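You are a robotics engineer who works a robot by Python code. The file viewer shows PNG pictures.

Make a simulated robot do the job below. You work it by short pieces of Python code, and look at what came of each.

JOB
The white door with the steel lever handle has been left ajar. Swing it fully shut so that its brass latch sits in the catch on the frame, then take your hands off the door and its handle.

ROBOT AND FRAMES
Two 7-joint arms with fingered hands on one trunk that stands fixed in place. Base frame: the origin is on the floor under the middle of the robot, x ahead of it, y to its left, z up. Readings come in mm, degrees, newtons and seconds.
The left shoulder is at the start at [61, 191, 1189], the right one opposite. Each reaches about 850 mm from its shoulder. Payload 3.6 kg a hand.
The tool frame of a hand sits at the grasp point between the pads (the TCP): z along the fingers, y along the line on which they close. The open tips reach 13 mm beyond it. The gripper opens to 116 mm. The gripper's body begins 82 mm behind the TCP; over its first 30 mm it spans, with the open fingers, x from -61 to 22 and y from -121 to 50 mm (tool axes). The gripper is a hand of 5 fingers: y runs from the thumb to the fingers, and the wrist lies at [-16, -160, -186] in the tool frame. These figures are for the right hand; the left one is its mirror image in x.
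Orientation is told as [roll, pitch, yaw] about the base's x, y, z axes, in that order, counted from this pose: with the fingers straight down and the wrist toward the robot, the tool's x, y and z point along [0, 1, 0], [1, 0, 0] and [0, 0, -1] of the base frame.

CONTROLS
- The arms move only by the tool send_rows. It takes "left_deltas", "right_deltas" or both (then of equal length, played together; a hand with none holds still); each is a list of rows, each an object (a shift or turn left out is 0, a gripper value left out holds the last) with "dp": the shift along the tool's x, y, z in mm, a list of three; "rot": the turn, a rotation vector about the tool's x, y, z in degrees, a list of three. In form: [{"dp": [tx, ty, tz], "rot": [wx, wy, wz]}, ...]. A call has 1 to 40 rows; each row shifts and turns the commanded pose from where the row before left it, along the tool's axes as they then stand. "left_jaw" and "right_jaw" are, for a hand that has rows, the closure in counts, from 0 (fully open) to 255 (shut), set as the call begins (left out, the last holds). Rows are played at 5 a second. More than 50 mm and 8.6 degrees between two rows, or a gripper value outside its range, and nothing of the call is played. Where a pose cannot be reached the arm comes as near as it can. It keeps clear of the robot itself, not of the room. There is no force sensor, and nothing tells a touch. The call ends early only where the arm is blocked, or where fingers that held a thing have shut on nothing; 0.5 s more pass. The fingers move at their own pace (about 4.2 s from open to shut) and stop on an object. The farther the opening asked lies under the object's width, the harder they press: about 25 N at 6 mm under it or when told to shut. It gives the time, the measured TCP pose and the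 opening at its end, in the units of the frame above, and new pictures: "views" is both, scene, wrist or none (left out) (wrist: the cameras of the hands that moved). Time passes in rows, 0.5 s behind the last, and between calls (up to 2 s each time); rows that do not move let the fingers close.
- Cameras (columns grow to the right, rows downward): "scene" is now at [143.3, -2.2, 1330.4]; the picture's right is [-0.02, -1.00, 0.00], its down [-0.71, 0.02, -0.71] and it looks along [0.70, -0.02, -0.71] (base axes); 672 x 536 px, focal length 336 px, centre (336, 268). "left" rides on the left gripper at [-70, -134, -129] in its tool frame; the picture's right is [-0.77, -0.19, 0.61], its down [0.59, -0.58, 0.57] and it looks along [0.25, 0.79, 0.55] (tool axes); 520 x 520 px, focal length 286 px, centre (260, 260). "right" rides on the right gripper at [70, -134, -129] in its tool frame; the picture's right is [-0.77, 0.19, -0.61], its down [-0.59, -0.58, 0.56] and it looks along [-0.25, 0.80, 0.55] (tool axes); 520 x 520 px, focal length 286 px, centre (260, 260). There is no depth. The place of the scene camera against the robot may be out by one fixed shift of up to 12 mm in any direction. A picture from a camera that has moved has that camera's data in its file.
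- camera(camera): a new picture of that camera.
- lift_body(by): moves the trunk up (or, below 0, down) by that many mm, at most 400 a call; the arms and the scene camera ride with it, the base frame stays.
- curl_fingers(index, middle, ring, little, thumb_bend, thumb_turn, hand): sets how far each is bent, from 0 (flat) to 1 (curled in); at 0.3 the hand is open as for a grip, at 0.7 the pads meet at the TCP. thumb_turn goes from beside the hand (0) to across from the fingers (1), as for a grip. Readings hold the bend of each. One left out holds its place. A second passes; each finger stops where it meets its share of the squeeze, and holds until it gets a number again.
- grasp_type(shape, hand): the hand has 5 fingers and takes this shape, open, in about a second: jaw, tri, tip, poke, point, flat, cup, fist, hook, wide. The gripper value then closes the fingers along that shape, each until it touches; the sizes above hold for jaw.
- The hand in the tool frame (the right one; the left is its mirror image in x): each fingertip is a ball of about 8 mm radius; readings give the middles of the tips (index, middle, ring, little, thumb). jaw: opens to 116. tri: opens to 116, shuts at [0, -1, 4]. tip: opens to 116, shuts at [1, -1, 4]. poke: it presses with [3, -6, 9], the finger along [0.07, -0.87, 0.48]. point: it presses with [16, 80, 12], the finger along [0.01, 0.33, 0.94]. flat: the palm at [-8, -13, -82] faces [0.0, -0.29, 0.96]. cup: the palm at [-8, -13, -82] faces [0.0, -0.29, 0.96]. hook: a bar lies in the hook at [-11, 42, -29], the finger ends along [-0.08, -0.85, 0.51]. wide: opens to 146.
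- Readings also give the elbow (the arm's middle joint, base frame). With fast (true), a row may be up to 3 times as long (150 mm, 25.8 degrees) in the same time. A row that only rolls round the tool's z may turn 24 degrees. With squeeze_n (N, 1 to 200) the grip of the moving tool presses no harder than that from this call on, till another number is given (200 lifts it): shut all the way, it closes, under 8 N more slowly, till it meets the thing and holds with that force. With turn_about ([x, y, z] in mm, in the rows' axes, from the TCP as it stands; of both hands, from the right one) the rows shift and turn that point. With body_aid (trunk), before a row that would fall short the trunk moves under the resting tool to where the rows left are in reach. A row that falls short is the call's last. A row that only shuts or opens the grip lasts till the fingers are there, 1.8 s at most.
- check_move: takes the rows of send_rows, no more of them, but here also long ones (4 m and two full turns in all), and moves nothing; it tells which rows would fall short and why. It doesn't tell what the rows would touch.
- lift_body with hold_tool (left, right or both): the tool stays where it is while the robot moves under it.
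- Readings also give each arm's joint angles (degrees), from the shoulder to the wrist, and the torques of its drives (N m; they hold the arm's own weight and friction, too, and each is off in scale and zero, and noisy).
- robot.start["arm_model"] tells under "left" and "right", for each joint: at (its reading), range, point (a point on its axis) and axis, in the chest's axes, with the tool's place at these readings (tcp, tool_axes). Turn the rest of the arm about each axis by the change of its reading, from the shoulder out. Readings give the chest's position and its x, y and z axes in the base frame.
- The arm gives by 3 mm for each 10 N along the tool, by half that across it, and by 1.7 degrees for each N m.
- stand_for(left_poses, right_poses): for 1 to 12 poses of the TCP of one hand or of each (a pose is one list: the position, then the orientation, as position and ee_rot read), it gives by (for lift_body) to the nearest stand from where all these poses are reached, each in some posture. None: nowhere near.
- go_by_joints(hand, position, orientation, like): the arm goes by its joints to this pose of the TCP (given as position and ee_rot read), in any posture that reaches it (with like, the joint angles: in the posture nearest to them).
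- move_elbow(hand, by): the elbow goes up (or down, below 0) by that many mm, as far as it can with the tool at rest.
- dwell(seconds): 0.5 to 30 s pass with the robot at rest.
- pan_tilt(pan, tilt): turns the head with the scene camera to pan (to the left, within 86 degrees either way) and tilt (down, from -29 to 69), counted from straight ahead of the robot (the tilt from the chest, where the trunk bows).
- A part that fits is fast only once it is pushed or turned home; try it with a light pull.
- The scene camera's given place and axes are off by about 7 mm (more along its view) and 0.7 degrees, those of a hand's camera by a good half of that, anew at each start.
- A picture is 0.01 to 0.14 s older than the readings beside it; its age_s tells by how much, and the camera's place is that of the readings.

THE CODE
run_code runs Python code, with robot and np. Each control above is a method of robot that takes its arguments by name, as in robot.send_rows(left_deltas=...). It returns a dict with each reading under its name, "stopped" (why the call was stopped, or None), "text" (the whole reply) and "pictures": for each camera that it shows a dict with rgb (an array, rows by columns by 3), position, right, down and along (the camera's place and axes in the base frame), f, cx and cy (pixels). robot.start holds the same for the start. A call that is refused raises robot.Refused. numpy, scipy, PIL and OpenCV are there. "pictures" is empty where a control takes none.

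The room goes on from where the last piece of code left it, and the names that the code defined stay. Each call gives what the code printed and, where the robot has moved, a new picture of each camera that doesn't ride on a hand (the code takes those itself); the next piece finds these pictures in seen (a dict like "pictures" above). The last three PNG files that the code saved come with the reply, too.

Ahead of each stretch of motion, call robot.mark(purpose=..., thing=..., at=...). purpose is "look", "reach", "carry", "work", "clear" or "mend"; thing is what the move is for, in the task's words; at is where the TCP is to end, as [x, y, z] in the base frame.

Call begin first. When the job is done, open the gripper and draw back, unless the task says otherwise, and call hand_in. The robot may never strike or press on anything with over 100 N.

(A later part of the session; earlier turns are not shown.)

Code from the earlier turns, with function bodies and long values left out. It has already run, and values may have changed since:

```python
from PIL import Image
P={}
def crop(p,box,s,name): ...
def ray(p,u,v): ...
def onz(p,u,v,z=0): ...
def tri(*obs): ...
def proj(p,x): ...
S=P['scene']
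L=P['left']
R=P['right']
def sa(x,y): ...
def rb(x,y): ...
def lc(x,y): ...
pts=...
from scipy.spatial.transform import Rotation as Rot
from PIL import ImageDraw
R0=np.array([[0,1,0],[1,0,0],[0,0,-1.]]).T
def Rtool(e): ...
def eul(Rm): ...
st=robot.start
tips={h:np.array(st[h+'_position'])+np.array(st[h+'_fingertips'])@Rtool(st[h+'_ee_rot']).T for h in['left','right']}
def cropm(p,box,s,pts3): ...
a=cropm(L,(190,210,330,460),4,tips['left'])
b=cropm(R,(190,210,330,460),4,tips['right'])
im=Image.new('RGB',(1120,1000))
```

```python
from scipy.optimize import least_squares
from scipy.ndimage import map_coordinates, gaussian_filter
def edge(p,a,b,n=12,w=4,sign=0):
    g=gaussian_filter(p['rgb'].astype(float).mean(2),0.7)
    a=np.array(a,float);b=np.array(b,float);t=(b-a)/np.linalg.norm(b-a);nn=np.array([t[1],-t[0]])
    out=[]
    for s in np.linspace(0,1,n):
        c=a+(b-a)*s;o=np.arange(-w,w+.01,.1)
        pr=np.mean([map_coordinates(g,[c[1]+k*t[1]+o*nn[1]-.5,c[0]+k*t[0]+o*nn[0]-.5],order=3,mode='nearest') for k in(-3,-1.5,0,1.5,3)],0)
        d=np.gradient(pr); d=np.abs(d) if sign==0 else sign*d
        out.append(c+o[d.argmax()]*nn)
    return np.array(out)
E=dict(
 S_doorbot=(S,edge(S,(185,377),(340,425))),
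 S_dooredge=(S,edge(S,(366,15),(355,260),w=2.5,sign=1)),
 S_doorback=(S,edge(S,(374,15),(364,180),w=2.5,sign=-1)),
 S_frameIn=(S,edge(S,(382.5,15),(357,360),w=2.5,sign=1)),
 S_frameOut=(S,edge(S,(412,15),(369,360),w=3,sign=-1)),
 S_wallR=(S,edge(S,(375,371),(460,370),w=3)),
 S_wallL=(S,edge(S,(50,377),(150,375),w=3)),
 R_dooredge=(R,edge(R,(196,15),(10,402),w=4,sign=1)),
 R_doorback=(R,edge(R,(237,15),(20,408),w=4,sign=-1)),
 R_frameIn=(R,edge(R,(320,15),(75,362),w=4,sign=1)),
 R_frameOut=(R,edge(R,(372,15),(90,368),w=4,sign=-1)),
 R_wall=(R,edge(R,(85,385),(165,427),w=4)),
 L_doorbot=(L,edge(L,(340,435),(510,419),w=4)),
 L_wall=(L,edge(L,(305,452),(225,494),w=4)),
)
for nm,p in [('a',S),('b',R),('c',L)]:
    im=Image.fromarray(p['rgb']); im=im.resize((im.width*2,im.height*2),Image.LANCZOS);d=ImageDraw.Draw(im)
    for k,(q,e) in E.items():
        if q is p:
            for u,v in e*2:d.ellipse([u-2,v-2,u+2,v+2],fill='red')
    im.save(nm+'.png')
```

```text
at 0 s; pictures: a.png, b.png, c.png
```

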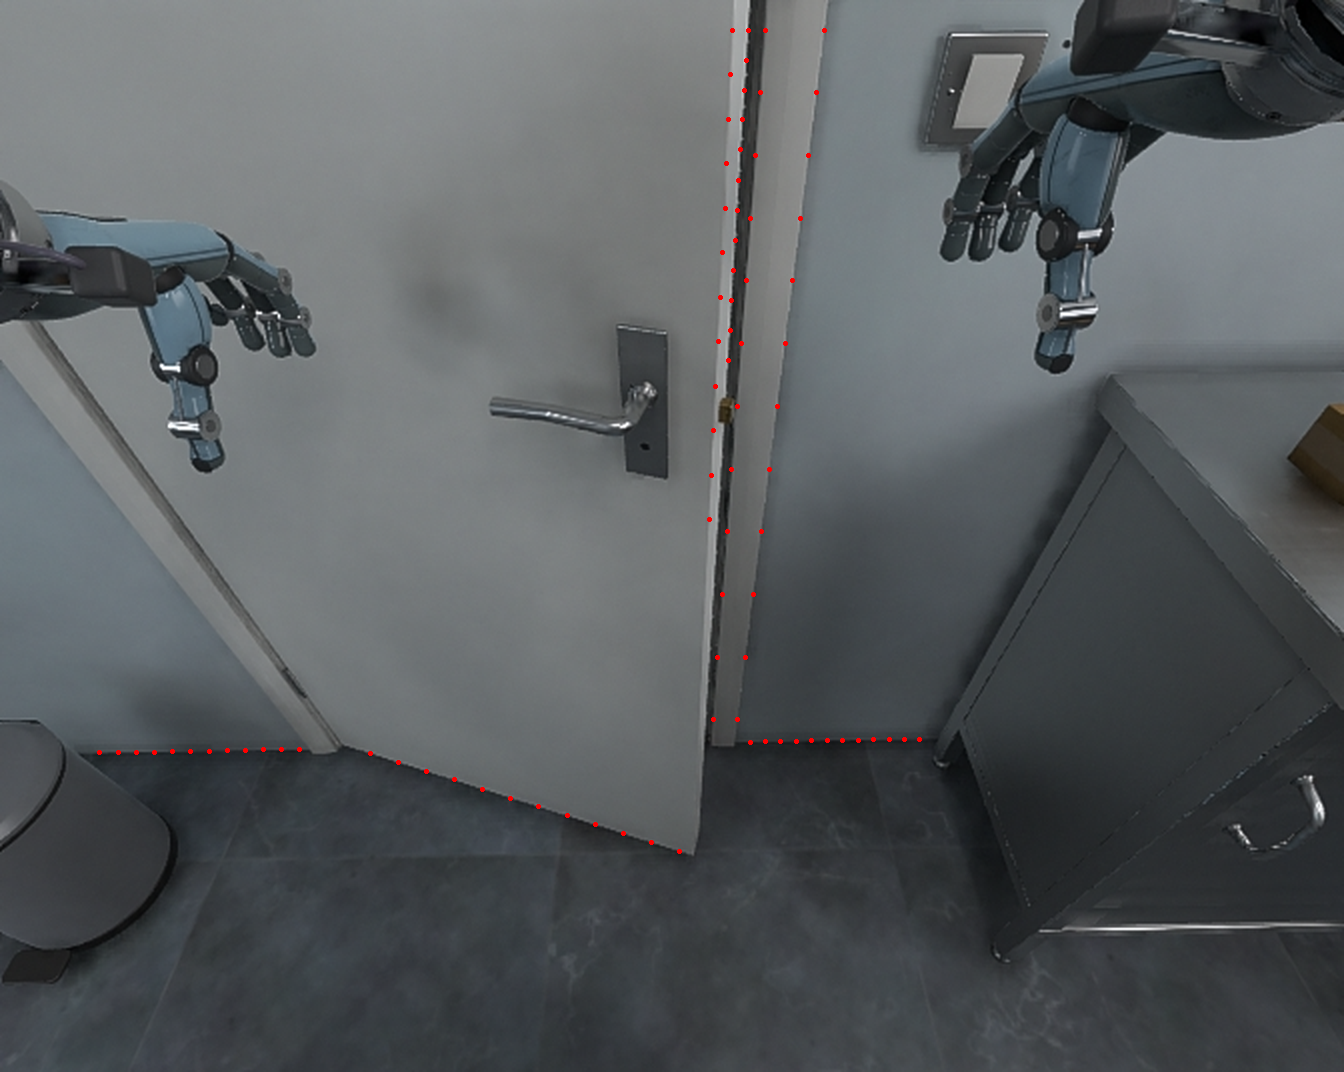

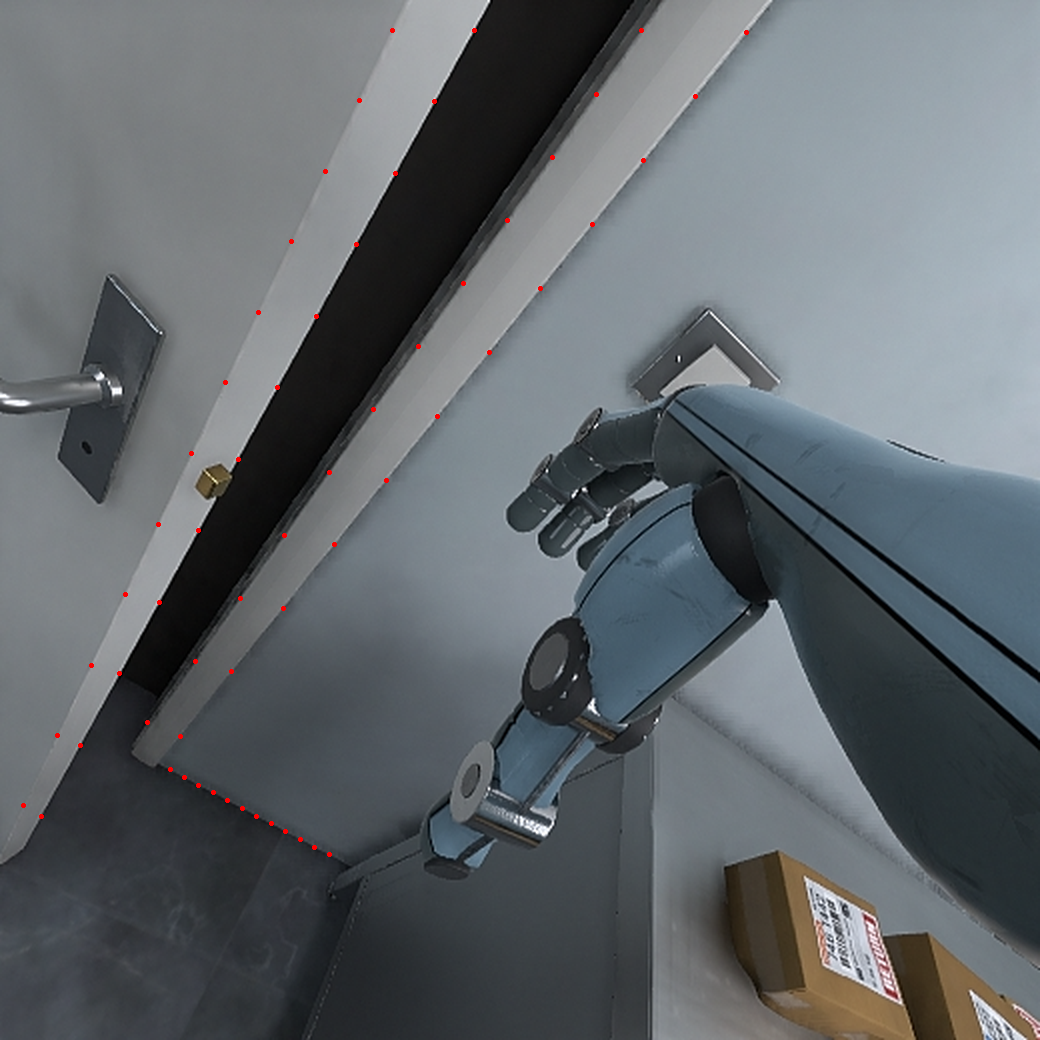

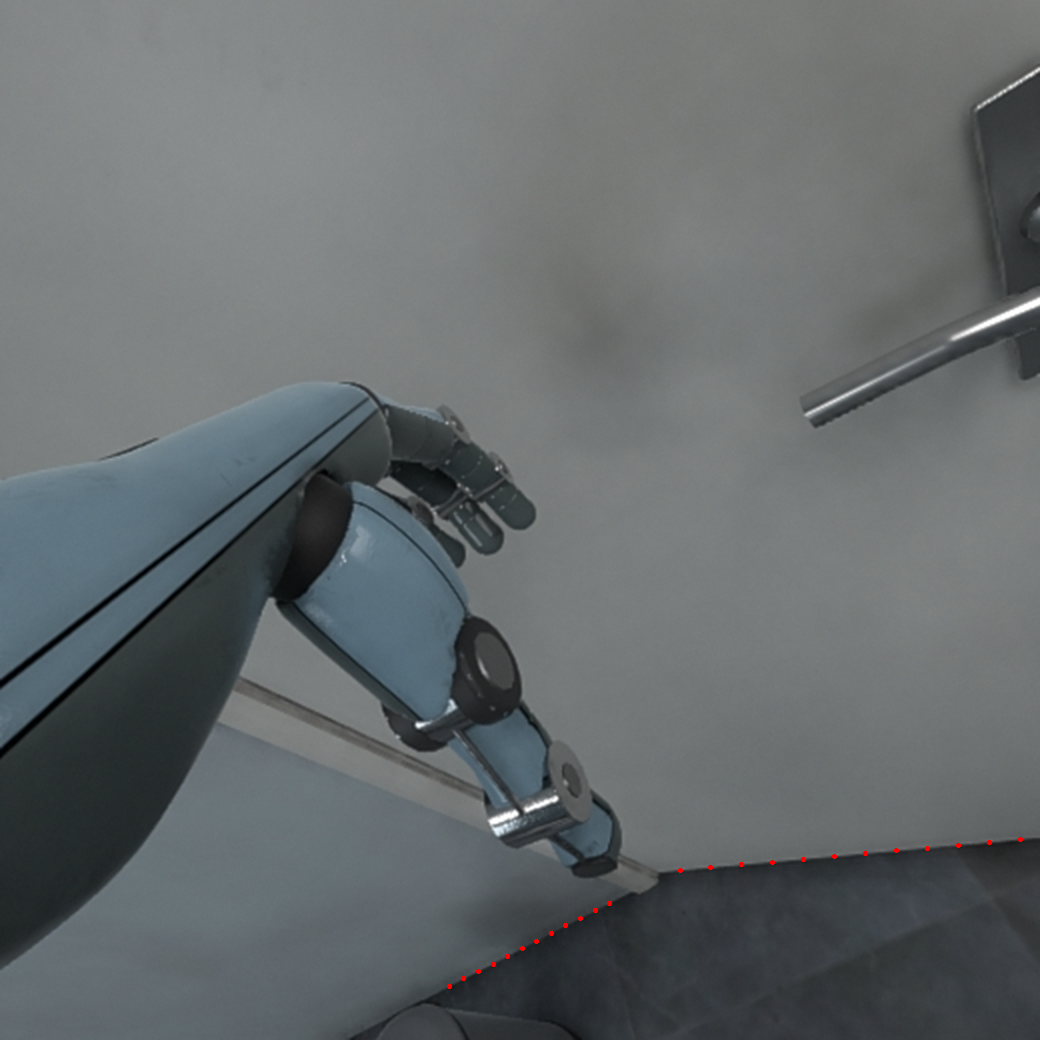

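```python
def corr(p,c):
    M=np.array([p['right'],p['down'],p['along']]).T
    M2=M@Rot.from_rotvec(c[3:],degrees=True).as_matrix()
    q=dict(p);q['position']=p['position']+M@c[:3];q['right'],q['down'],q['along']=M2.T
    return q
Z=np.array([0,0,1.])
names=dict(hx=850,hy=680,th=18,W=775,T=40,zb=8,pl=700,pr=740,pt=1075,pb=925,pn=5,wx=845,wa=0,fx=835,fy=-104,fy2=-151,ts=590,tn=60,hz=1010,lz=990,ln=-20)
keys=list(names)
def door(m,s,n,z,th=None):
    t=np.radians(m['th'] if th is None else th)
    a=np.array([-np.sin(t),-np.cos(t),0]);nn=np.array([-np.cos(t),np.sin(t),0])
    return np.array([m['hx'],m['hy'],0])+a*s+nn*n+Z*z
def lres(p,e,x0,dv):
    nrm=np.cross(x0-p['position'],dv);l=np.array([nrm@p['right'],nrm@p['down'],nrm@p['along']])
    return ((e[:,0]-p['cx'])*l[0]+(e[:,1]-p['cy'])*l[1]+p['f']*l[2])/np.hypot(l[0],l[1])
tipobs=[(S,70+495/6,140+198/6,tips['left'][0]),(S,70+420/6,140+200/6,tips['left'][1]),(S,70+341/6,140+181/6,tips['left'][2]),(S,70+203/6,140+530/6,tips['left'][4]),
(S,460+95/6,90+210/6,tips['right'][0]),(S,460+179/6,90+209/6,tips['right'][1]),(S,460+274/6,90+183/6,tips['right'][2]),(S,460+400/6,90+528/6,tips['right'][4]),
(L,190+277/4,210+187/4,tips['left'][0]),(L,190+212/4,210+237/4,tips['left'][1]),(R,190+287/4,210+190/4,tips['right'][0]),(R,190+349/4,210+241/4,tips['right'][1])]
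def res(x):
    m=dict(zip(keys,x[18:]));C={id(S):corr(S,x[:6]),id(L):corr(L,x[6:12]),id(R):corr(R,x[12:18])}
    r=list(x[:3]/8)+list(x[3:6]/.5)+list(x[6:9]/2.5)+list(x[9:12]/.3)+list(x[12:15]/2.5)+list(x[15:18]/.3)
    r+=[(m['zb']-8)/4,(m['pn']-5)/2,m['wa']/2]
    for p,u,v,X in tipobs: r+=list((proj(C[id(p)],X)-[u,v])/1.0)
    X=dict(pTL=door(m,m['pl'],m['pn'],m['pt']),pTR=door(m,m['pr'],m['pn'],m['pt']),pBL=door(m,m['pl'],m['pn'],m['pb']),pBR=door(m,m['pr'],m['pn'],m['pb']),
      tip=door(m,m['ts'],m['tn'],m['hz']),latch=door(m,m['W']+6,m['ln'],m['lz']),hinge=door(m,0,0,m['zb']),frameR1=np.array([m['fx'],m['fy2'],0]))
    for k in X:
        for p,u,v in pts[k]: r+=list((proj(C[id(p)],X[k])-[u,v])/(1.5 if k in('hinge','frameR1') else .6))
    wd=np.array([np.sin(np.radians(m['wa'])),np.cos(np.radians(m['wa'])),0])
    Ls=dict(doorbot=(door(m,0,0,m['zb']),door(m,1,0,0)-door(m,0,0,0)),dooredge=(door(m,m['W'],0,0),Z),doorback=(door(m,m['W'],-m['T'],0),Z),
      frameIn=(np.array([m['fx'],m['fy'],0]),Z),frameOut=(np.array([m['fx'],m['fy2'],0]),Z))
    for k in('wall','wallL','wallR'):Ls[k]=(np.array([m['wx'],0,0]),wd)
    for k,(p,e) in E.items(): r+=list(lres(C[id(p)],e,*Ls[k[2:]])/1.0)
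    return np.array(r)
sol=least_squares(res,np.r_[np.zeros(18),list(names.values())],loss='soft_l1')
sd=np.sqrt(np.diag(np.linalg.inv(sol.jac.T@sol.jac)))
print(sol.x[:18].reshape(3,6).round(2),sol.cost)
m=dict(zip(keys,sol.x[18:]));print({k:(round(float(v),1),round(float(s),1)) for k,v,s in zip(keys,sol.x[18:],sd[18:])})
CC=dict(scene=sol.x[:6],left=sol.x[6:12],right=sol.x[12:18])
Sc,Lc,Rc=corr(S,CC['scene']),corr(L,CC['left']),corr(R,CC['right'])
def todoor(X,th=None):
    o=door(m,0,0,0,th);return np.array([(X-o)@(door(m,1,0,0,th)-o),(X-o)@(door(m,0,1,0,th)-o),X[2]]).round(1)
cm={id(S):Sc,id(L):Lc,id(R):Rc}
for k,v in pts.items():
    X,e=tri(*[(cm[id(p)],u,w) for p,u,w in v]);print(k,X,todoor(X),e)
for xy in[(107,442),(200,451),(310,461),(400,482),(500,505),(560,512),(600,480),(645,402)]:
    X=onz(Sc,*sa(*xy)[1:],m['hz']);print(xy,X.round(),todoor(X))
for xy in[(118,930),(300,838),(480,752),(690,670)]:
    X=onz(Lc,*lc(*xy)[1:],m['hz']);print(xy,X.round(),todoor(X))
```

```text
[[ 7.19 -2.83 -5.19  0.25 -0.39 -0.15]
 [-1.35 -0.08  0.34 -0.08 -0.11 -0.05]
 [-0.36 -1.03 -0.34  0.16 -0.02 -0.38]] 8.714955640486114
{'hx': (855.7, 3.9), 'hy': (688.7, 5.5), 'th': (18.1, 0.2), 'W': (779.1, 5.8), 'T': (40.3, 0.8), 'zb': (9.0, 3.8), 'pl': (698.6, 5.7), 'pr': (738.7, 5.7), 'pt': (1078.9, 1.3), 'pb': (931.7, 1.7), 'pn': (4.2, 1.1), 'wx': (849.9, 2.7), 'wa': (0.0, 0.2), 'fx': (840.2, 4.7), 'fy': (-99.6, 0.9), 'fy2': (-149.5, 1.1), 'ts': (603.3, 5.8), 'tn': (58.2, 2.5), 'hz': (1022.1, 2.2), 'lz': (1001.5, 2.0), 'ln': (-19.8, 1.2)}
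pTL [ 635.1   26.  1078.8] [ 698.4    4.1 1078.8] [0.5, 0.3, 0.3]
pTR [ 622.7  -12.6 1079.2] [ 739.     3.9 1079.2] [0.2, 0.2]
pBL [634.7  26.  932. ] [698.6   4.5 932. ] [0.3, 0.2, 0.1]
pBR [622.7 -12.1 931.6] [738.5   4.1 931.6] [0.1, 0.1]
key [627.9   7.7 965.8] [718.1   5.3 965.8] [0.1, 0.1]
tip [ 613.   133.3 1021.5] [ 603.3   58.4 1021.5] [0.9, 0.9]
latch [ 631.3  -63.8 1001.3] [ 785.   -20.1 1001.3] [0.0, 0.0]
corner [630.1 -54.7 -29.3] [776.7 -16.1 -29.3] [1.9, 1.9]
hinge [857.7 692.    2. ] [-3.8 -0.9  2. ] [0.4, 0.4]
frameR1 [ 830.1 -147.3   21.9] [ 802.7 -235.    21.9] [0.6, 0.6]
hub [ 621.1    6.6 1024.3] [ 721.2   11.4 1024.3] [0.1, 0.1]
(107, 442) [ 611.  133. 1022.] [ 604.3   60.6 1022.1]
(200, 451) [ 606.  111. 1022.] [ 626.9   57.6 1022.1]
(310, 461) [ 602.   84. 1022.] [ 653.3   53.9 1022.1]
(400, 482) [ 593.   63. 1022.] [ 676.6   55.6 1022.1]
(500, 505) [ 583.   39. 1022.] [ 701.9   57.3 1022.1]
(560, 512) [ 580.   25. 1022.] [ 715.9   55.9 1022.1]
(600, 480) [ 593.   17. 1022.] [ 720.4   41.5 1022.1]
(645, 402) [ 625.    7. 1022.] [ 719.9    8.  1022.1]
(118, 930) [ 614.  133. 1022.] [ 603.4   57.8 1022.1]
(300, 838) [ 606.  103. 1022.] [ 634.3   55.7 1022.1]
(480, 752) [ 598.   77. 1022.] [ 661.5   55.  1022.1]
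(690, 670) [ 587.   53. 1022.] [ 688.1   58.  1022.1]
at 0 s; pictures: none, as the robot has not moved
```

```python
from scipy.spatial.transform import Slerp
SP=719.0; HZ=1022.0; NL=56.0; SG=642.0
def grip_pose(th,phi,pitch,back=0,sg=None,nl=None,hz=None):
    sg=SG if sg is None else sg; nl=NL if nl is None else nl; hz=HZ if hz is None else hz
    r=SP-sg
    p=door(m,SP-r*np.cos(np.radians(phi)),nl,hz-r*np.sin(np.radians(phi)),th)
    Rm=(Rot.from_euler('z',-th,degrees=True)*Rot.from_euler('x',-phi,degrees=True)*Rot.from_euler('y',pitch,degrees=True)).as_matrix()@R0
    return p-back*Rm[:,2],Rm
def torows(start,poses):
    p,Rm=start;rows=[]
    for q,Q in poses:
        rows.append(dict(dp=[float(v) for v in Rm.T@(q-p)],rot=[float(v) for v in Rot.from_matrix(Rm.T@Q).as_rotvec(degrees=True)]));p,Rm=q,Q
    return rows
cmd=(np.array(st['left_position']),Rtool(st['left_ee_rot']))
TH=m['th']
for pitch in(-45,-55,-65,-75,-90):
    ps=[grip_pose(TH,0,pitch,70),grip_pose(TH,0,pitch),grip_pose(TH,45,pitch),grip_pose(9,45,pitch),grip_pose(-1,45,pitch),grip_pose(-1,0,pitch),grip_pose(-1,0,pitch,100)]
    r=robot.check_move(left_deltas=torows(cmd,ps));print(pitch,r['text'])
    print(robot.stand_for(left_poses=[[float(v) for v in np.r_[p,eul(Q)]] for p,Q in ps])['text'])
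```

```text
-45 every row is in reach
left fingertips at the last pose, as now bent (base frame): [[792.0, 37.0, 1136.0], [791.0, 56.0, 1136.0], [787.0, 73.0, 1139.0], [773.0, 89.0, 1154.0], [697.0, 44.0, 1043.0]]
by: -200.0
-55 every row is in reach
left fingertips at the last pose, as now bent (base frame): [[772.0, 36.0, 1131.0], [772.0, 55.0, 1131.0], [767.0, 73.0, 1134.0], [751.0, 89.0, 1145.0], [695.0, 44.0, 1022.0]]
by: -100.0
-65 left hand would fall short: row 5, 6 (row 5: joint 7 at its end (1 is at the shoulder); short by 18.0 mm and 2.0 degrees; another posture of the arm reaches the last pose; with body_aid the robot looks for a place from which the rows are in reach)
left fingertips at the last pose, as now bent (base frame): [[754.0, 36.0, 1122.0], [753.0, 55.0, 1122.0], [749.0, 73.0, 1124.0], [730.0, 88.0, 1133.0], [697.0, 44.0, 1002.0]]
by: None
-75 left hand would fall short: row 5, 6 (row 5: joint 7 at its end (1 is at the shoulder); short by 59.0 mm and 5.0 degrees; another posture of the arm reaches the last pose; with body_aid the robot looks for a place from which the rows are in reach)
left fingertips at the last pose, as now bent (base frame): [[737.0, 35.0, 1110.0], [737.0, 54.0, 1110.0], [732.0, 72.0, 1112.0], [712.0, 88.0, 1117.0], [702.0, 44.0, 982.0]]
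by: None
-90 left hand would fall short: row 5, 6, 7 (row 5: the arm is stretched; short by 112.0 mm and 10.0 degrees; another posture of the arm reaches the last pose; with body_aid the robot looks for a place from which the rows are in reach)
left fingertips at the last pose, as now bent (base frame): [[717.0, 35.0, 1088.0], [717.0, 54.0, 1088.0], [711.0, 72.0, 1088.0], [691.0, 88.0, 1088.0], [716.0, 44.0, 955.0]]
solution.py:74: UserWarning: Gimbal lock detected. Setting third angle to zero since it is not possible to uniquely determine all angles.
by: None
at 0 s; pictures: scene
```

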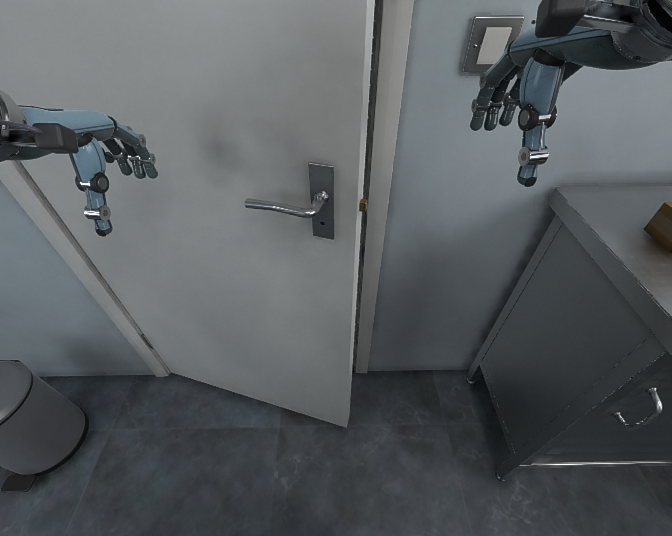

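```python
AM=st['arm_model']
def fk(h,q,chest=None,full=False):
    a=AM[h];T=np.eye(4);ax=[];pt=[]
    for i in range(7):
        w=np.array(a['axis'][i]);w=w/np.linalg.norm(w);p=np.array(a['point'][i])
        ax.append(T[:3,:3]@w);pt.append(T[:3,:3]@p+T[:3,3])
        Rr=Rot.from_rotvec(w*np.radians(q[i]-a['at'][i])).as_matrix()
        M=np.eye(4);M[:3,:3]=Rr;M[:3,3]=p-Rr@p;T=T@M
    cp,ca=chest if chest else (st['chest position'],st['chest axes'])
    C=np.array(ca).T;cp=np.array(cp)
    pos=cp+C@(T[:3,:3]@np.array(a['tcp'])+T[:3,3]);Rm=C@T[:3,:3]@np.array(a['tool_axes']).T
    if full:return pos,Rm,np.array([C@w for w in ax]),np.array([cp+C@p for p in pt])
    return pos,Rm
print(fk('left',AM['left']['at']))
def ik(h,pose,q0,chest=None):
    rg=np.array(AM[h]['range'])
    def f(q):
        p,Rm=fk(h,q,chest)
        return np.r_[p-pose[0],5*Rot.from_matrix(Rm.T@pose[1]).as_rotvec(degrees=True),0.05*(q-q0)]
    s=least_squares(f,np.clip(q0,rg[:,0]+.1,rg[:,1]-.1),bounds=(rg[:,0],rg[:,1]));return s.x,np.linalg.norm(s.fun[:6])
def interp(a,b,n,ease=False):
    sl=Slerp([0,1],Rot.from_matrix([a[1],b[1]]));ts=np.linspace(0,1,n+1)[1:]
    if ease: ts=np.clip(0.5*ts+0.5*(3*ts**2-2*ts**3),0,1)
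    return [(a[0]+(b[0]-a[0])*t,sl(t).as_matrix()) for t in ts]
for h in['left','right']:
  for pitch in(-35,-45,-55,-65):
    ps=[(np.array(st[h+'_position']),Rtool(st[h+'_ee_rot'])),grip_pose(TH,0,pitch,70),grip_pose(TH,0,pitch),grip_pose(TH,40,pitch),grip_pose(9,40,pitch),grip_pose(-.5,40,pitch),grip_pose(-.5,0,pitch),grip_pose(-.5,0,pitch,100)]
    q=np.array(AM[h]['at']);print(h,pitch)
    for a,b in zip(ps,ps[1:]):
        for x in interp(a,b,6): q,e=ik(h,x,q)
        print('  ',q.round(),round(e,1),fk(h,q,full=True)[3][3].round())
```

```text
(array([ 535.65251,  267.     , 1088.6937 ]), array([[-9.30000000e-06,  1.00003959e+00, -2.98710000e-04],
       [ 1.00000000e+00,  0.00000000e+00, -1.00000000e-04],
       [-9.95700000e-05, -2.98710000e-04, -1.00003959e+00]]))
left -35
   [ 24.  28.  -6. 133.  18. -61.  20.] 0.0 [185. 327. 935.]
   [ 22.  25. -11. 122.  13. -48.  17.] 0.0 [175. 308. 922.]
   [ 14.  15.  -5. 113.  29. -35.  30.] 0.0 [130. 265. 892.]
   [ 29.  -0.   0.  94.  10. -31.  32.] 0.0 [201. 175. 910.]
   [ 51. -11.  20.  61. -14. -16.  37.] 0.0 [280. 102. 982.]
   [ 54.  -7.   8.  68. -28. -32.  20.] 0.0 [297. 117. 996.]
   [ 52.  -8.   5.  90. -22. -52.  12.] 0.0 [287. 111. 987.]
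left -45
   [ 14.  24.  -6. 133.  12. -43.  17.] 0.0 [132. 313. 908.]
   [ 16.  21. -10. 119.   9. -32.  14.] 0.0 [143. 291. 903.]
   [ 10.   7.  -5. 112.  21. -23.  28.] 0.0 [104. 226. 879.]
   [ 26. -10.   5.  91.   4. -18.  26.] 0.0 [179. 126. 907.]
   [ 55. -21.  39.  56. -14.   2.  19.] 0.0 [272.  58. 998.]
   [ 53. -17.  26.  66. -28. -12.   2.] 0.0 [275.  73. 992.]
   [ 45. -21.  14.  94. -22. -32.  -4.] 0.0 [238.  59. 967.]
left -55
   [  7.  20.  -7. 130.   9. -23.  13.] 0.0 [ 88. 296. 893.]
   [ 13.  17. -10. 114.   8. -14.  12.] 0.0 [121. 275. 892.]
   [  7.  -1.  -5. 108.  17. -10.  24.] 0.0 [ 85. 184. 875.]
   [ 25. -18.   9.  86.   5.  -2.  16.] 0.0 [167.  89. 913.]
   [ 57. -19.  39.  43.   4.  22.   2.] 0.0 [ 281.   63. 1005.]
   [ 52. -17.  27.  60. -11.   6. -14.] 0.0 [272.  77. 987.]
   [ 38. -23.  14.  92. -15. -14. -12.] 0.0 [209.  56. 949.]
left -65
   [  2.  18.  -8. 122.   8.  -2.  11.] 0.0 [ 62. 282. 886.]
   [ 11.  14. -10. 107.   7.   4.  10.] 0.0 [113. 261. 887.]
   [  5.  -7.  -5. 102.  17.   5.  18.] 0.0 [ 77. 152. 877.]
   [ 26. -20.  10.  77.  12.  16.   7.] 0.0 [170.  78. 919.]
   [ 67. -10.  31.  11.  18.  51.   1.] 4.7 [ 326.   90. 1050.]
   [ 72.  -2.  20.   2.   8.  53. -18.] 26.1 [ 351.  119. 1083.]
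   [ 70.  -6.  16.   2.  13.  66. -21.] 105.8 [ 339.   99. 1069.]
right -35
   [ 108.   11.  -95.   96.   29. -115.  121.] 0.0 [ 367.  -97. 1254.]
   [ 103.   10. -101.   88.   25. -108.  123.] 0.0 [ 371. -102. 1218.]
   [ 104.   -0. -112.   76.   34. -104.   92.] 0.0 [ 354.  -53. 1202.]
   [ 102.    8. -118.   70.   25.  -83.   90.] 0.0 [ 371.  -98. 1208.]
   [  96.    7. -121.   43.   17.  -53.   88.] 0.0 [ 371. -106. 1171.]
   [  98.   19. -108.   57.   10.  -52.  119.] 0.0 [ 382. -159. 1203.]
   [ 108.   30. -105.   82.   17.  -64.  115.] 0.0 [ 374. -201. 1280.]
right -45
   [ 117.    3. -110.   94.   38. -115.  136.] 0.0 [ 343.  -47. 1278.]
   [ 111.    2. -117.   85.   33. -107.  137.] 0.0 [ 352.  -53. 1240.]
   [ 111.   -6. -127.   80.   40. -101.  106.] 0.0 [ 337.  -22. 1225.]
   [ 109.    2. -136.   74.   27.  -82.  108.] 0.0 [ 359.  -66. 1225.]
   [  99.    4. -143.   47.   14.  -55.  111.] 0.0 [ 368.  -94. 1177.]
   [ 102.   12. -129.   54.    9.  -58.  141.] 0.0 [ 376. -121. 1207.]
   [ 117.   22. -127.   85.   14.  -72.  140.] 0.0 [ 366. -149. 1305.]
right -55
   [ 123.   -8. -123.   90.   46. -115.  148.] 0.0 [ 311.    5. 1273.]
   [ 115.   -9. -131.   79.   42. -107.  148.] 0.0 [ 325.   -6. 1234.]
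   [ 116.  -14. -141.   82.   44.  -98.  119.] 0.0 [ 312.   13. 1226.]
   [ 109.   -2. -147.   74.   23.  -85.  119.] 0.0 [ 353.  -51. 1214.]
   [  95.    4. -147.   44.    1.  -60.  122.] 0.0 [ 368. -103. 1154.]
   [  97.    7. -133.   46.    2.  -65.  148.] 0.0 [ 371. -108. 1169.]
   [ 112.   17. -131.   83.    6.  -84.  146.] 0.0 [ 373. -134. 1270.]
right -65
   [  63.    0.  -80.   84.  -59. -112.   83.] 0.0 [ 313. -114. 1016.]
   [  63.    2.  -78.   72.  -56. -103.   94.] 0.0 [ 315. -123. 1016.]
   [ 64.  12. -88.  84. -47. -97.  62.] 0.0 [ 331. -173. 1027.]
   [ 69.  20. -89.  73. -47. -76.  79.] 0.0 [ 348. -210. 1058.]
   [ 74.  13. -94.  36. -59. -52. 112.] 0.1 [ 354. -162. 1073.]
   [ 75.   4. -83.  27. -55. -59. 139.] 0.0 [ 346. -115. 1072.]
   [ 71.  23. -79.  77. -48. -77. 112.] 0.0 [ 356. -223. 1078.]
at 0 s; pictures: none, as the robot has not moved
```

```python
PITCH=-43
LOG=[]
def show(r):
    print('t',r['t'],'stopped',r['stopped'])
    for k in['left_position','left_ee_rot','left_opening','left_bend','left_fingertips','left_joint angles','left_joint torques','left_elbow','chest position']:print(' ',k,r.get(k))
    print('  meas-cmd',(np.array(r['left_position'])-cmd[0]).round(1),Rot.from_matrix(Rtool(r['left_ee_rot'])@cmd[1].T).as_rotvec(degrees=True).round(1))
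def go(poses,**kw):
    global cmd
    r=robot.send_rows(left_deltas=torows(cmd,poses),**kw);cmd=poses[-1];LOG.append((cmd,r));show(r)
    if r['stopped']:print(r['text'])
    return r
def snap():
    return {c:corr(robot.camera(camera=c)['pictures'][c],CC[c]) for c in['scene','left','right']}
def view(p,box,s,name,pts3=()):
    im=Image.fromarray(p['rgb']).crop(box); im=im.resize((im.width*s,im.height*s),Image.BICUBIC);d=ImageDraw.Draw(im)
    for x in pts3:
        u,v=(proj(p,x)-np.array(box[:2]))*s;d.ellipse([u-2,v-2,u+2,v+2],fill='red')
    if name: im.save(name)
    return im
pre=grip_pose(TH,0,PITCH,55)
path=interp(cmd,pre,11,True)
chk=path+[grip_pose(TH,0,PITCH)]+[grip_pose(TH,f,PITCH) for f in np.linspace(7.5,45,6)]+[grip_pose(t,45,PITCH) for t in np.linspace(TH,-1.2,11)[1:]]+[grip_pose(-1.2,f,PITCH) for f in np.linspace(37.5,0,6)]+[grip_pose(-1.2,0,PITCH,b) for b in(40,80,120)]
t=robot.check_move(left_deltas=torows(cmd,chk))['text'];print(t)
if t.startswith('every row'):
    robot.mark(purpose='reach',thing='steel lever handle',at=[float(v) for v in grip_pose(TH,0,PITCH)[0]])
    r=go(path,left_jaw=125)
    Q1=snap()
    mk=[door(m,s,NL,HZ) for s in(603,642,680,719)]+[door(m,s,4,z) for s in(m['pl'],m['pr']) for z in(m['pt'],m['pb'])]
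    view(Q1['left'],(0,0,520,520),2,'a.png',mk);view(Q1['scene'],(130,90,400,290),4,'b.png',mk)
```

```text
every row is in reach
left fingertips at the last pose, as now bent (base frame): [[784.0, 36.0, 1152.0], [783.0, 55.0, 1152.0], [780.0, 72.0, 1155.0], [766.0, 88.0, 1170.0], [686.0, 42.0, 1062.0]]
t 2.6 stopped None
  left_position [570.0, 106.5, 1062.1]
  left_ee_rot [0.2, -42.9, -18.2]
  left_opening 57.4
  left_bend [0.5, 0.5, 0.5, 0.49, 0.51, 1.0]
  left_fingertips [[-8.9, 37.2, 4.9], [10.4, 36.5, 4.1], [27.7, 37.3, -0.2], [43.5, 41.3, -15.6], [-0.4, -37.0, 4.7]]
  left_joint angles [16.9, 27.4, -9.0, 130.6, 10.4, -43.4, 21.4]
  left_joint torques [14.67, 4.75, 3.29, 8.47, -0.55, 2.04, -0.01]
  left_elbow [144.4, 324.9, 917.7]
  chest position [28.2, -0.1, 1188.7]
  meas-cmd [ 2.4 -0.9 -0.1] [0.2 0.  0. ]
at 3 s; pictures: scene, a.png, b.png
```

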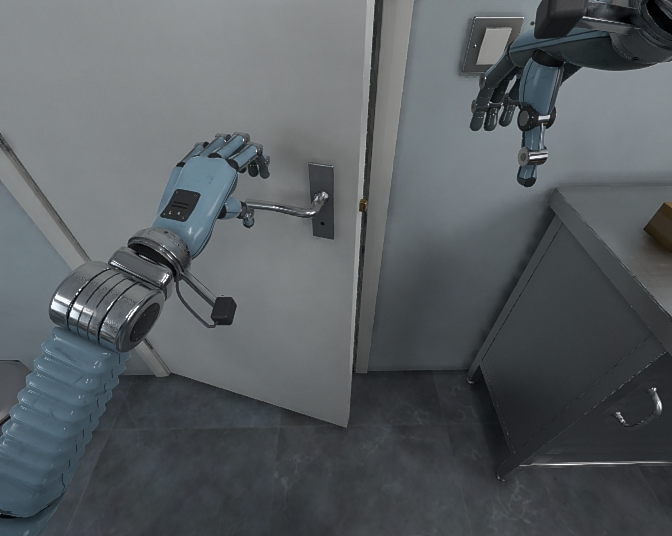

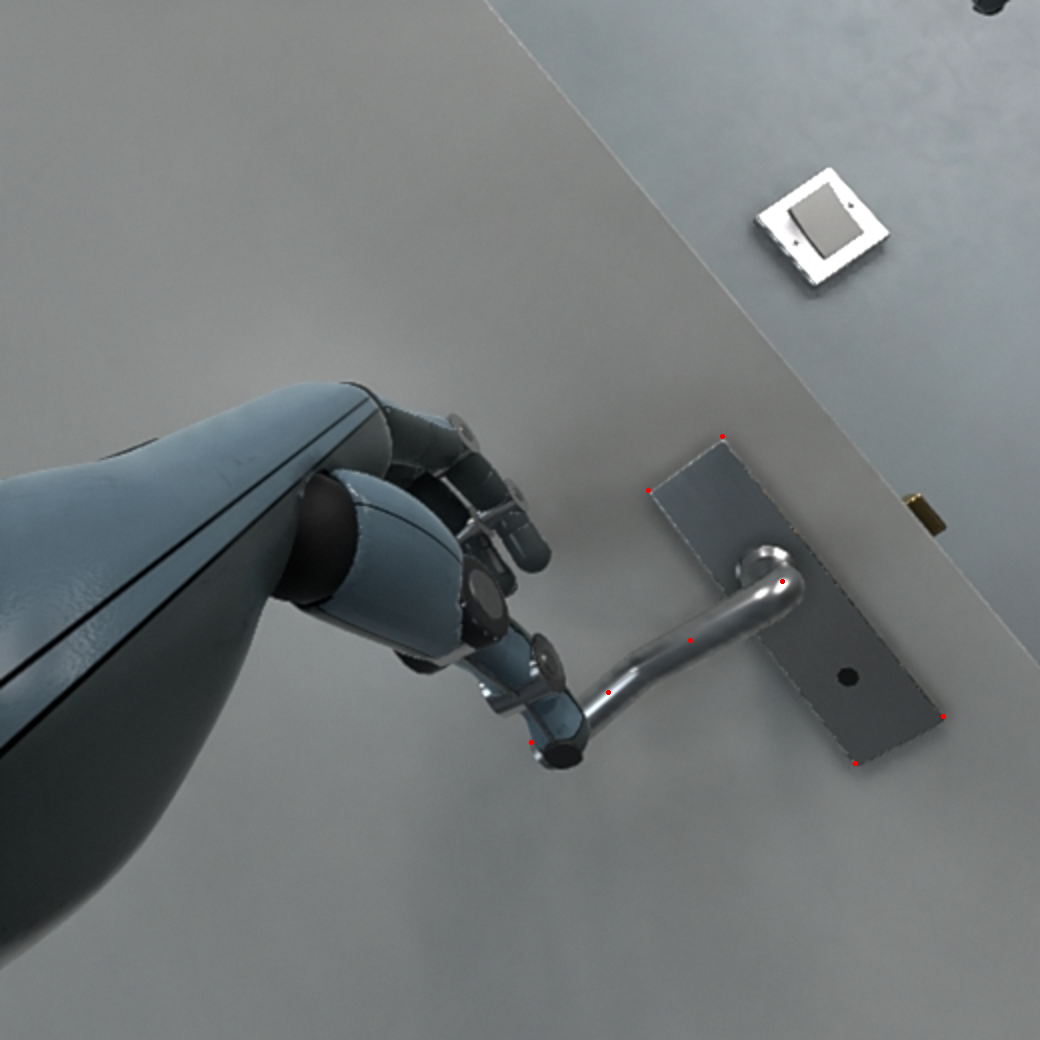

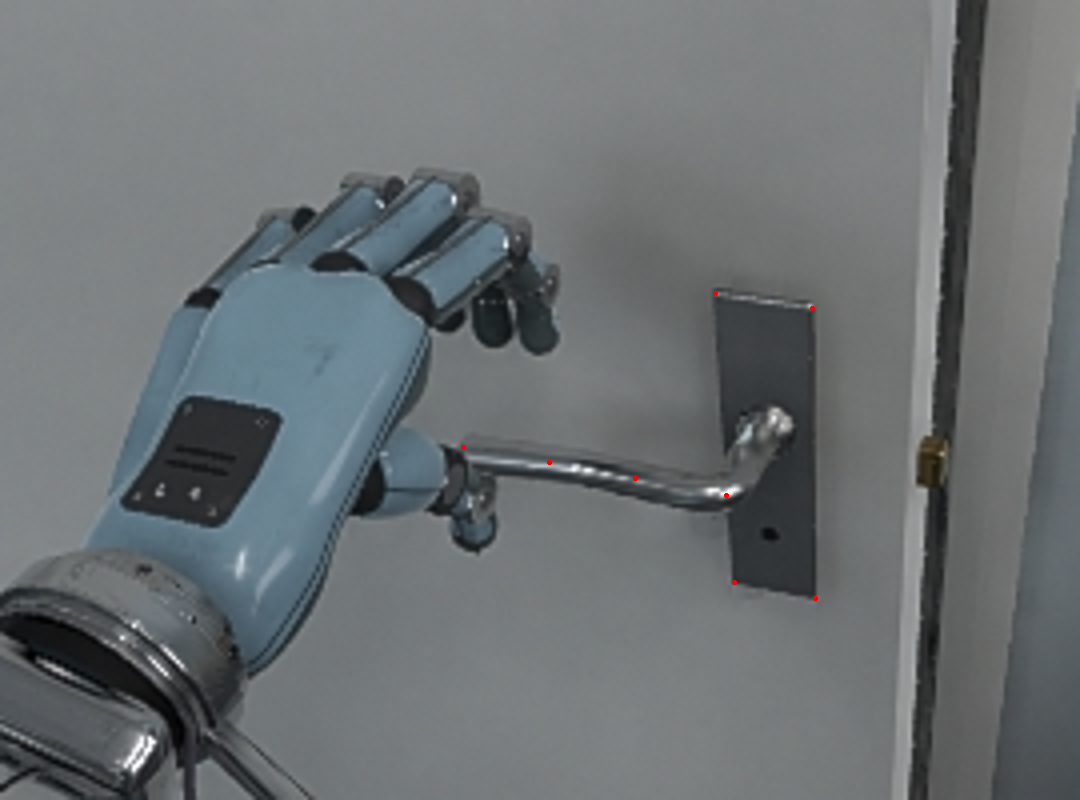

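```python
view(Q1['left'],(250,240,420,400),6,'a.png',mk)
def cl(p,uvs,s):
    # planes through the camera that hold the centre line, cut with the plane s=const
    return [(p,*uv) for uv in uvs]
lines=[(Sc,np.array([sa(*xy)[1:] for xy in[(107,442),(200,451),(310,461),(400,482),(500,505)]])),
 (Lc,np.array([lc(*xy)[1:] for xy in[(118,930),(300,838),(480,752),(690,670)]])),
 (Q1['left'],np.array([(545,757),(592,712),(635,671),(690,641),(750,610)])/2)]
def dpoly(uv,pl):
    best=1e9
    for a,b in zip(pl,pl[1:]):
        t=np.clip((uv-a)@(b-a)/((b-a)@(b-a)),0,1);d=uv-(a+t*(b-a));e=b-a
        v=np.linalg.norm(d)*np.sign(e[0]*d[1]-e[1]*d[0])
        if abs(v)<abs(best):best=v
    return best
for s in(615,630,642,655,670,690):
    o=least_squares(lambda x:[dpoly(proj(p,door(m,s,*x)),pl) for p,pl in lines],[56,1022]);print(s,o.x.round(1),o.fun.round(1))
X,e=tri((Q1['left'],424,338.5),(Sc,*sa(648,582)[1:]),(Rc,*rb(260,623)[1:]));print(todoor(X),e)
X,e=tri((Q1['left'],383,286.5),(Sc,*sa(645,402)[1:]),(Rc,*rb(300,440)[1:]));print(todoor(X),e)
for i in range(3):
    r=robot.camera(camera='scene');print({k:v for k,v in r.items() if k in('t','left_position','left_joint torques')})
print(fk('left',LOG[-1][1]['left_joint angles'])[0],cmd[0])
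```

```text
615 [  49.2 1015.1] [-0.1  0.   0. ]
630 [  51.6 1018.2] [-0.  0.  0.]
642 [  53.9 1020.7] [ 0.1 -0.1 -0. ]
655 [  56.5 1023.4] [ 0.3 -0.1 -0. ]
670 [  56.5 1022.6] [ 0.3 -0.1 -0. ]
690 [  54.5 1020. ] [ 0.2 -1.8  1. ]
[717.7   4.6 964.6] [0.7, 0.6, 0.3]
[ 718.1    7.2 1019.8] [0.9, 1.8, 1.1]
{}
{}
{}
[ 569.43876648  106.88300919 1062.9218022 ] [ 567.63493972  107.37269749 1062.22445359]
at 3 s; pictures: a.png
```

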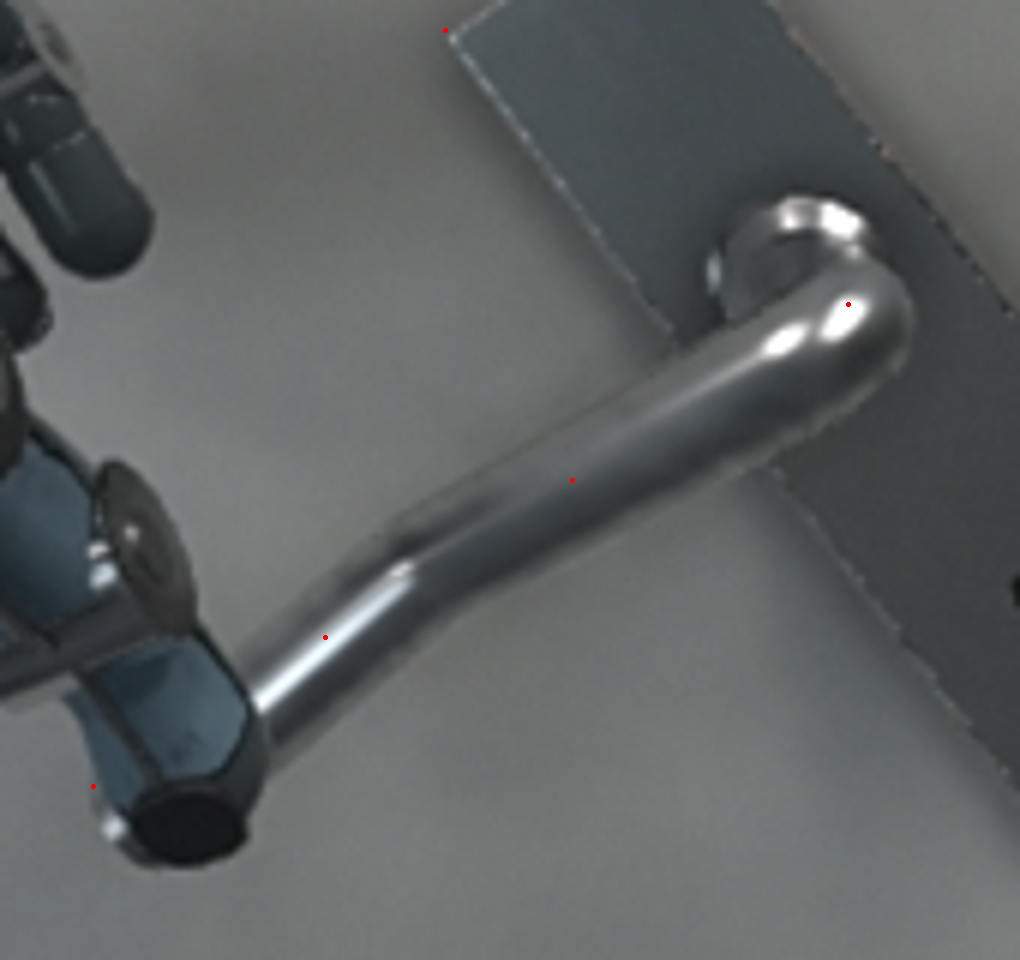

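```python
cmd=(np.array([569.7,106.7,1062.3]),cmd[1])
SP=718.5;HP=1020.5
bar=door(m,646,54.7,1021.5)
Rg=grip_pose(TH,0,PITCH)[1]@Rot.from_euler('y',-10,degrees=True).as_matrix()
G0=(bar-2.5*Rg[:,2],Rg)
H=np.array([m['hx'],m['hy'],0])
def held(th,phi,back=0,G=None):
    p,Rm=G0 if G is None else G
    piv=door(m,SP,0,HP);nn=door(m,0,1,0)-door(m,0,0,0)
    A=Rot.from_rotvec(nn*phi,degrees=True).as_matrix();B=Rot.from_euler('z',TH-th,degrees=True).as_matrix()
    p=H+B@(piv+A@(p-piv)-H);Rm=B@A@Rm
    return p-back*Rm[:,2],Rm
print(held(TH,40)[0],held(0,40)[0],held(0,0)[0])
path=interp(cmd,G0,5,True)
chk=path+[held(TH,f) for f in np.linspace(7.5,52.5,7)]+[held(t,52.5) for t in np.linspace(TH,-1.2,11)[1:]]+[held(-1.2,f) for f in np.linspace(45,0,7)]+[held(-1.2,0,b) for b in(40,80,120)]
t=robot.check_move(left_deltas=torows(cmd,chk))['text'];print(t)
if t.startswith('every row'):
    robot.mark(purpose='reach',thing='steel lever handle',at=[float(v) for v in G0[0]])
    r=go(path,left_jaw=180)
    Q2=snap()
    mk=[bar]+[door(m,s,4,z) for s in(m['pl'],m['pr']) for z in(m['pt'],m['pb'])]
    view(Q2['left'],(180,130,520,380),3,'a.png',mk);view(Q2['scene'],(200,130,400,270),6,'b.png',mk)
```

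```text
[597.09399366  77.9551188  975.76424048] [799.28927122  27.87391198 975.76424048] [ 799.28927122   43.13705927 1023.30060699]
every row is in reach
left fingertips at the last pose, as now bent (base frame): [[760.0, 53.0, 1133.0], [761.0, 72.0, 1131.0], [761.0, 89.0, 1133.0], [754.0, 109.0, 1144.0], [707.0, 61.0, 1081.0]]
t 4.1 stopped None
  left_position [601.6, 94.4, 1022.7]
  left_ee_rot [-10.3, -43.0, -17.7]
  left_opening 35.0
  left_bend [0.58, 0.58, 0.58, 0.58, 0.58, 1.0]
  left_fingertips [[-8.8, 23.5, 4.8], [10.8, 25.1, 3.9], [26.7, 25.2, -0.1], [43.6, 27.8, -16.5], [-0.4, -25.2, 3.9]]
  left_joint angles [18.3, 30.7, -12.0, 117.5, 21.3, -28.0, 21.8]
  left_joint torques [16.37, 5.15, 4.02, 9.34, -0.33, 2.18, 0.05]
  left_elbow [153.1, 339.2, 927.7]
  chest position [28.3, 0.0, 1188.7]
  meas-cmd [-0.2  1.9 -0.6] [-0.2  0.1  0.2]
at 4 s; pictures: scene, a.png, b.png
```

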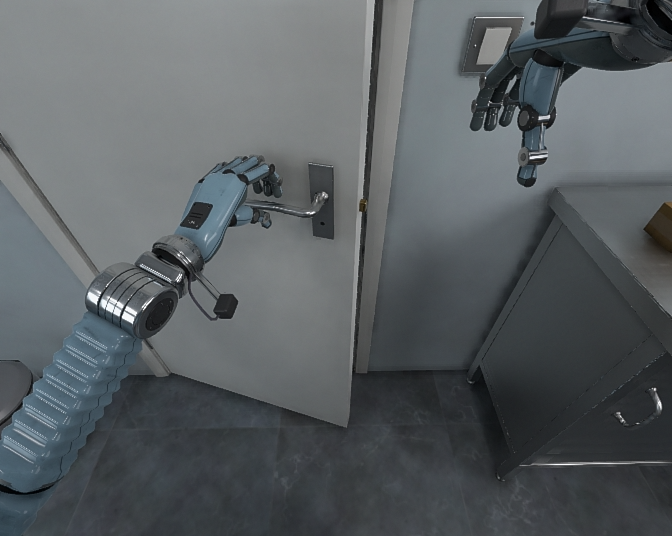

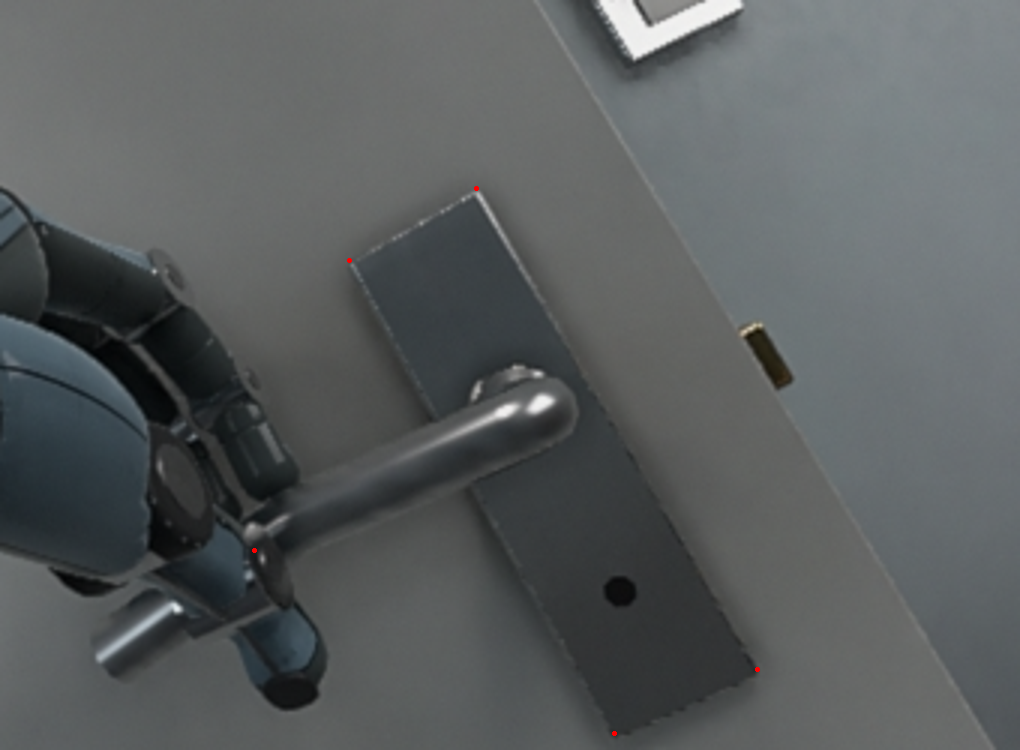

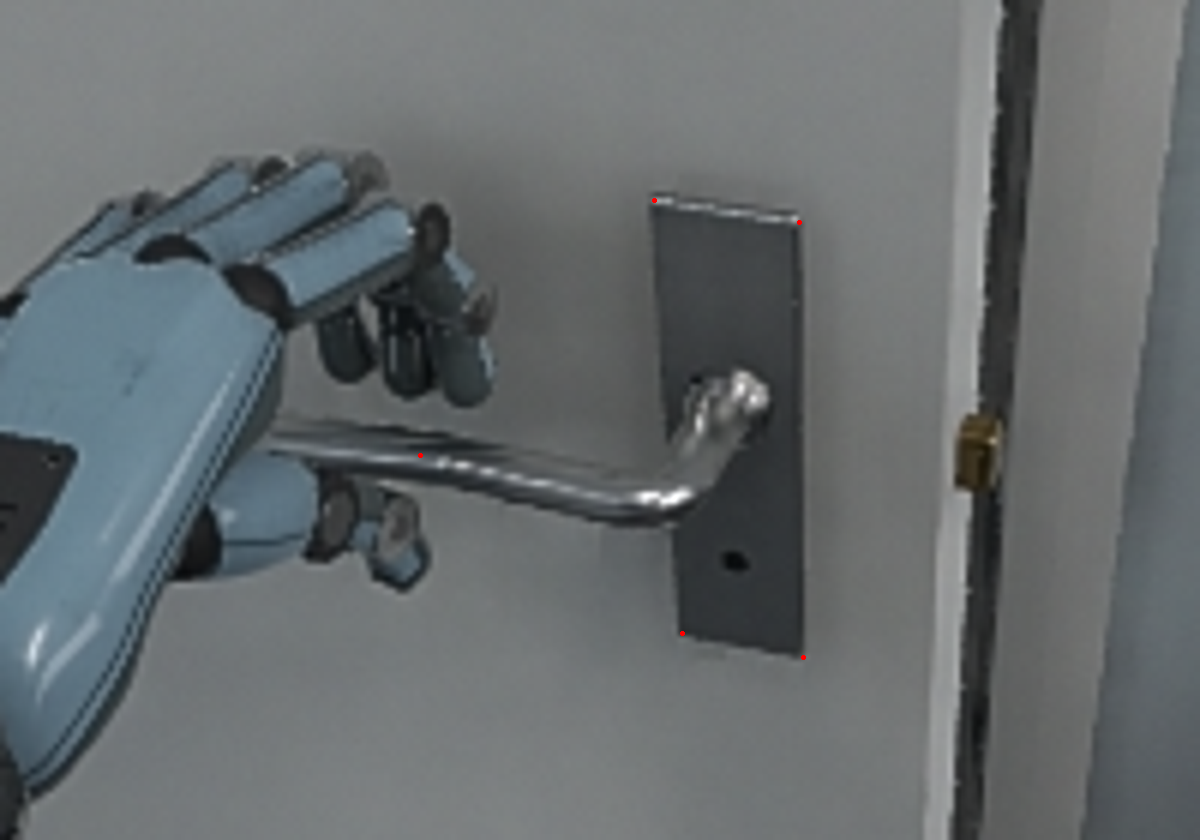

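```python
r=go([G0],left_jaw=255)
Q3=snap()
view(Q3['left'],(180,130,520,380),3,'a.png',mk);view(Q3['scene'],(200,130,400,270),6,'b.png',mk)
```

```text
t 6.3 stopped None
  left_position [600.0, 93.8, 1020.5]
  left_ee_rot [-9.9, -42.8, -17.9]
  left_opening 5.9
  left_bend [0.7, 0.69, 0.68, 0.71, 0.66, 1.0]
  left_fingertips [[-8.8, 7.9, 4.3], [9.9, 9.2, 4.6], [26.5, 12.4, 0.4], [43.9, 7.4, -15.8], [-0.1, -13.0, 2.5]]
  left_joint angles [18.2, 30.5, -12.0, 117.6, 20.9, -28.3, 21.7]
  left_joint torques [22.77, 4.43, 5.69, 14.44, -0.32, 4.11, 0.31]
  left_elbow [152.1, 339.0, 925.2]
  chest position [27.9, 0.8, 1188.0]
  meas-cmd [-1.8  1.3 -2.8] [0.1 0.2 0.2]
at 6 s; pictures: scene, a.png, b.png
```

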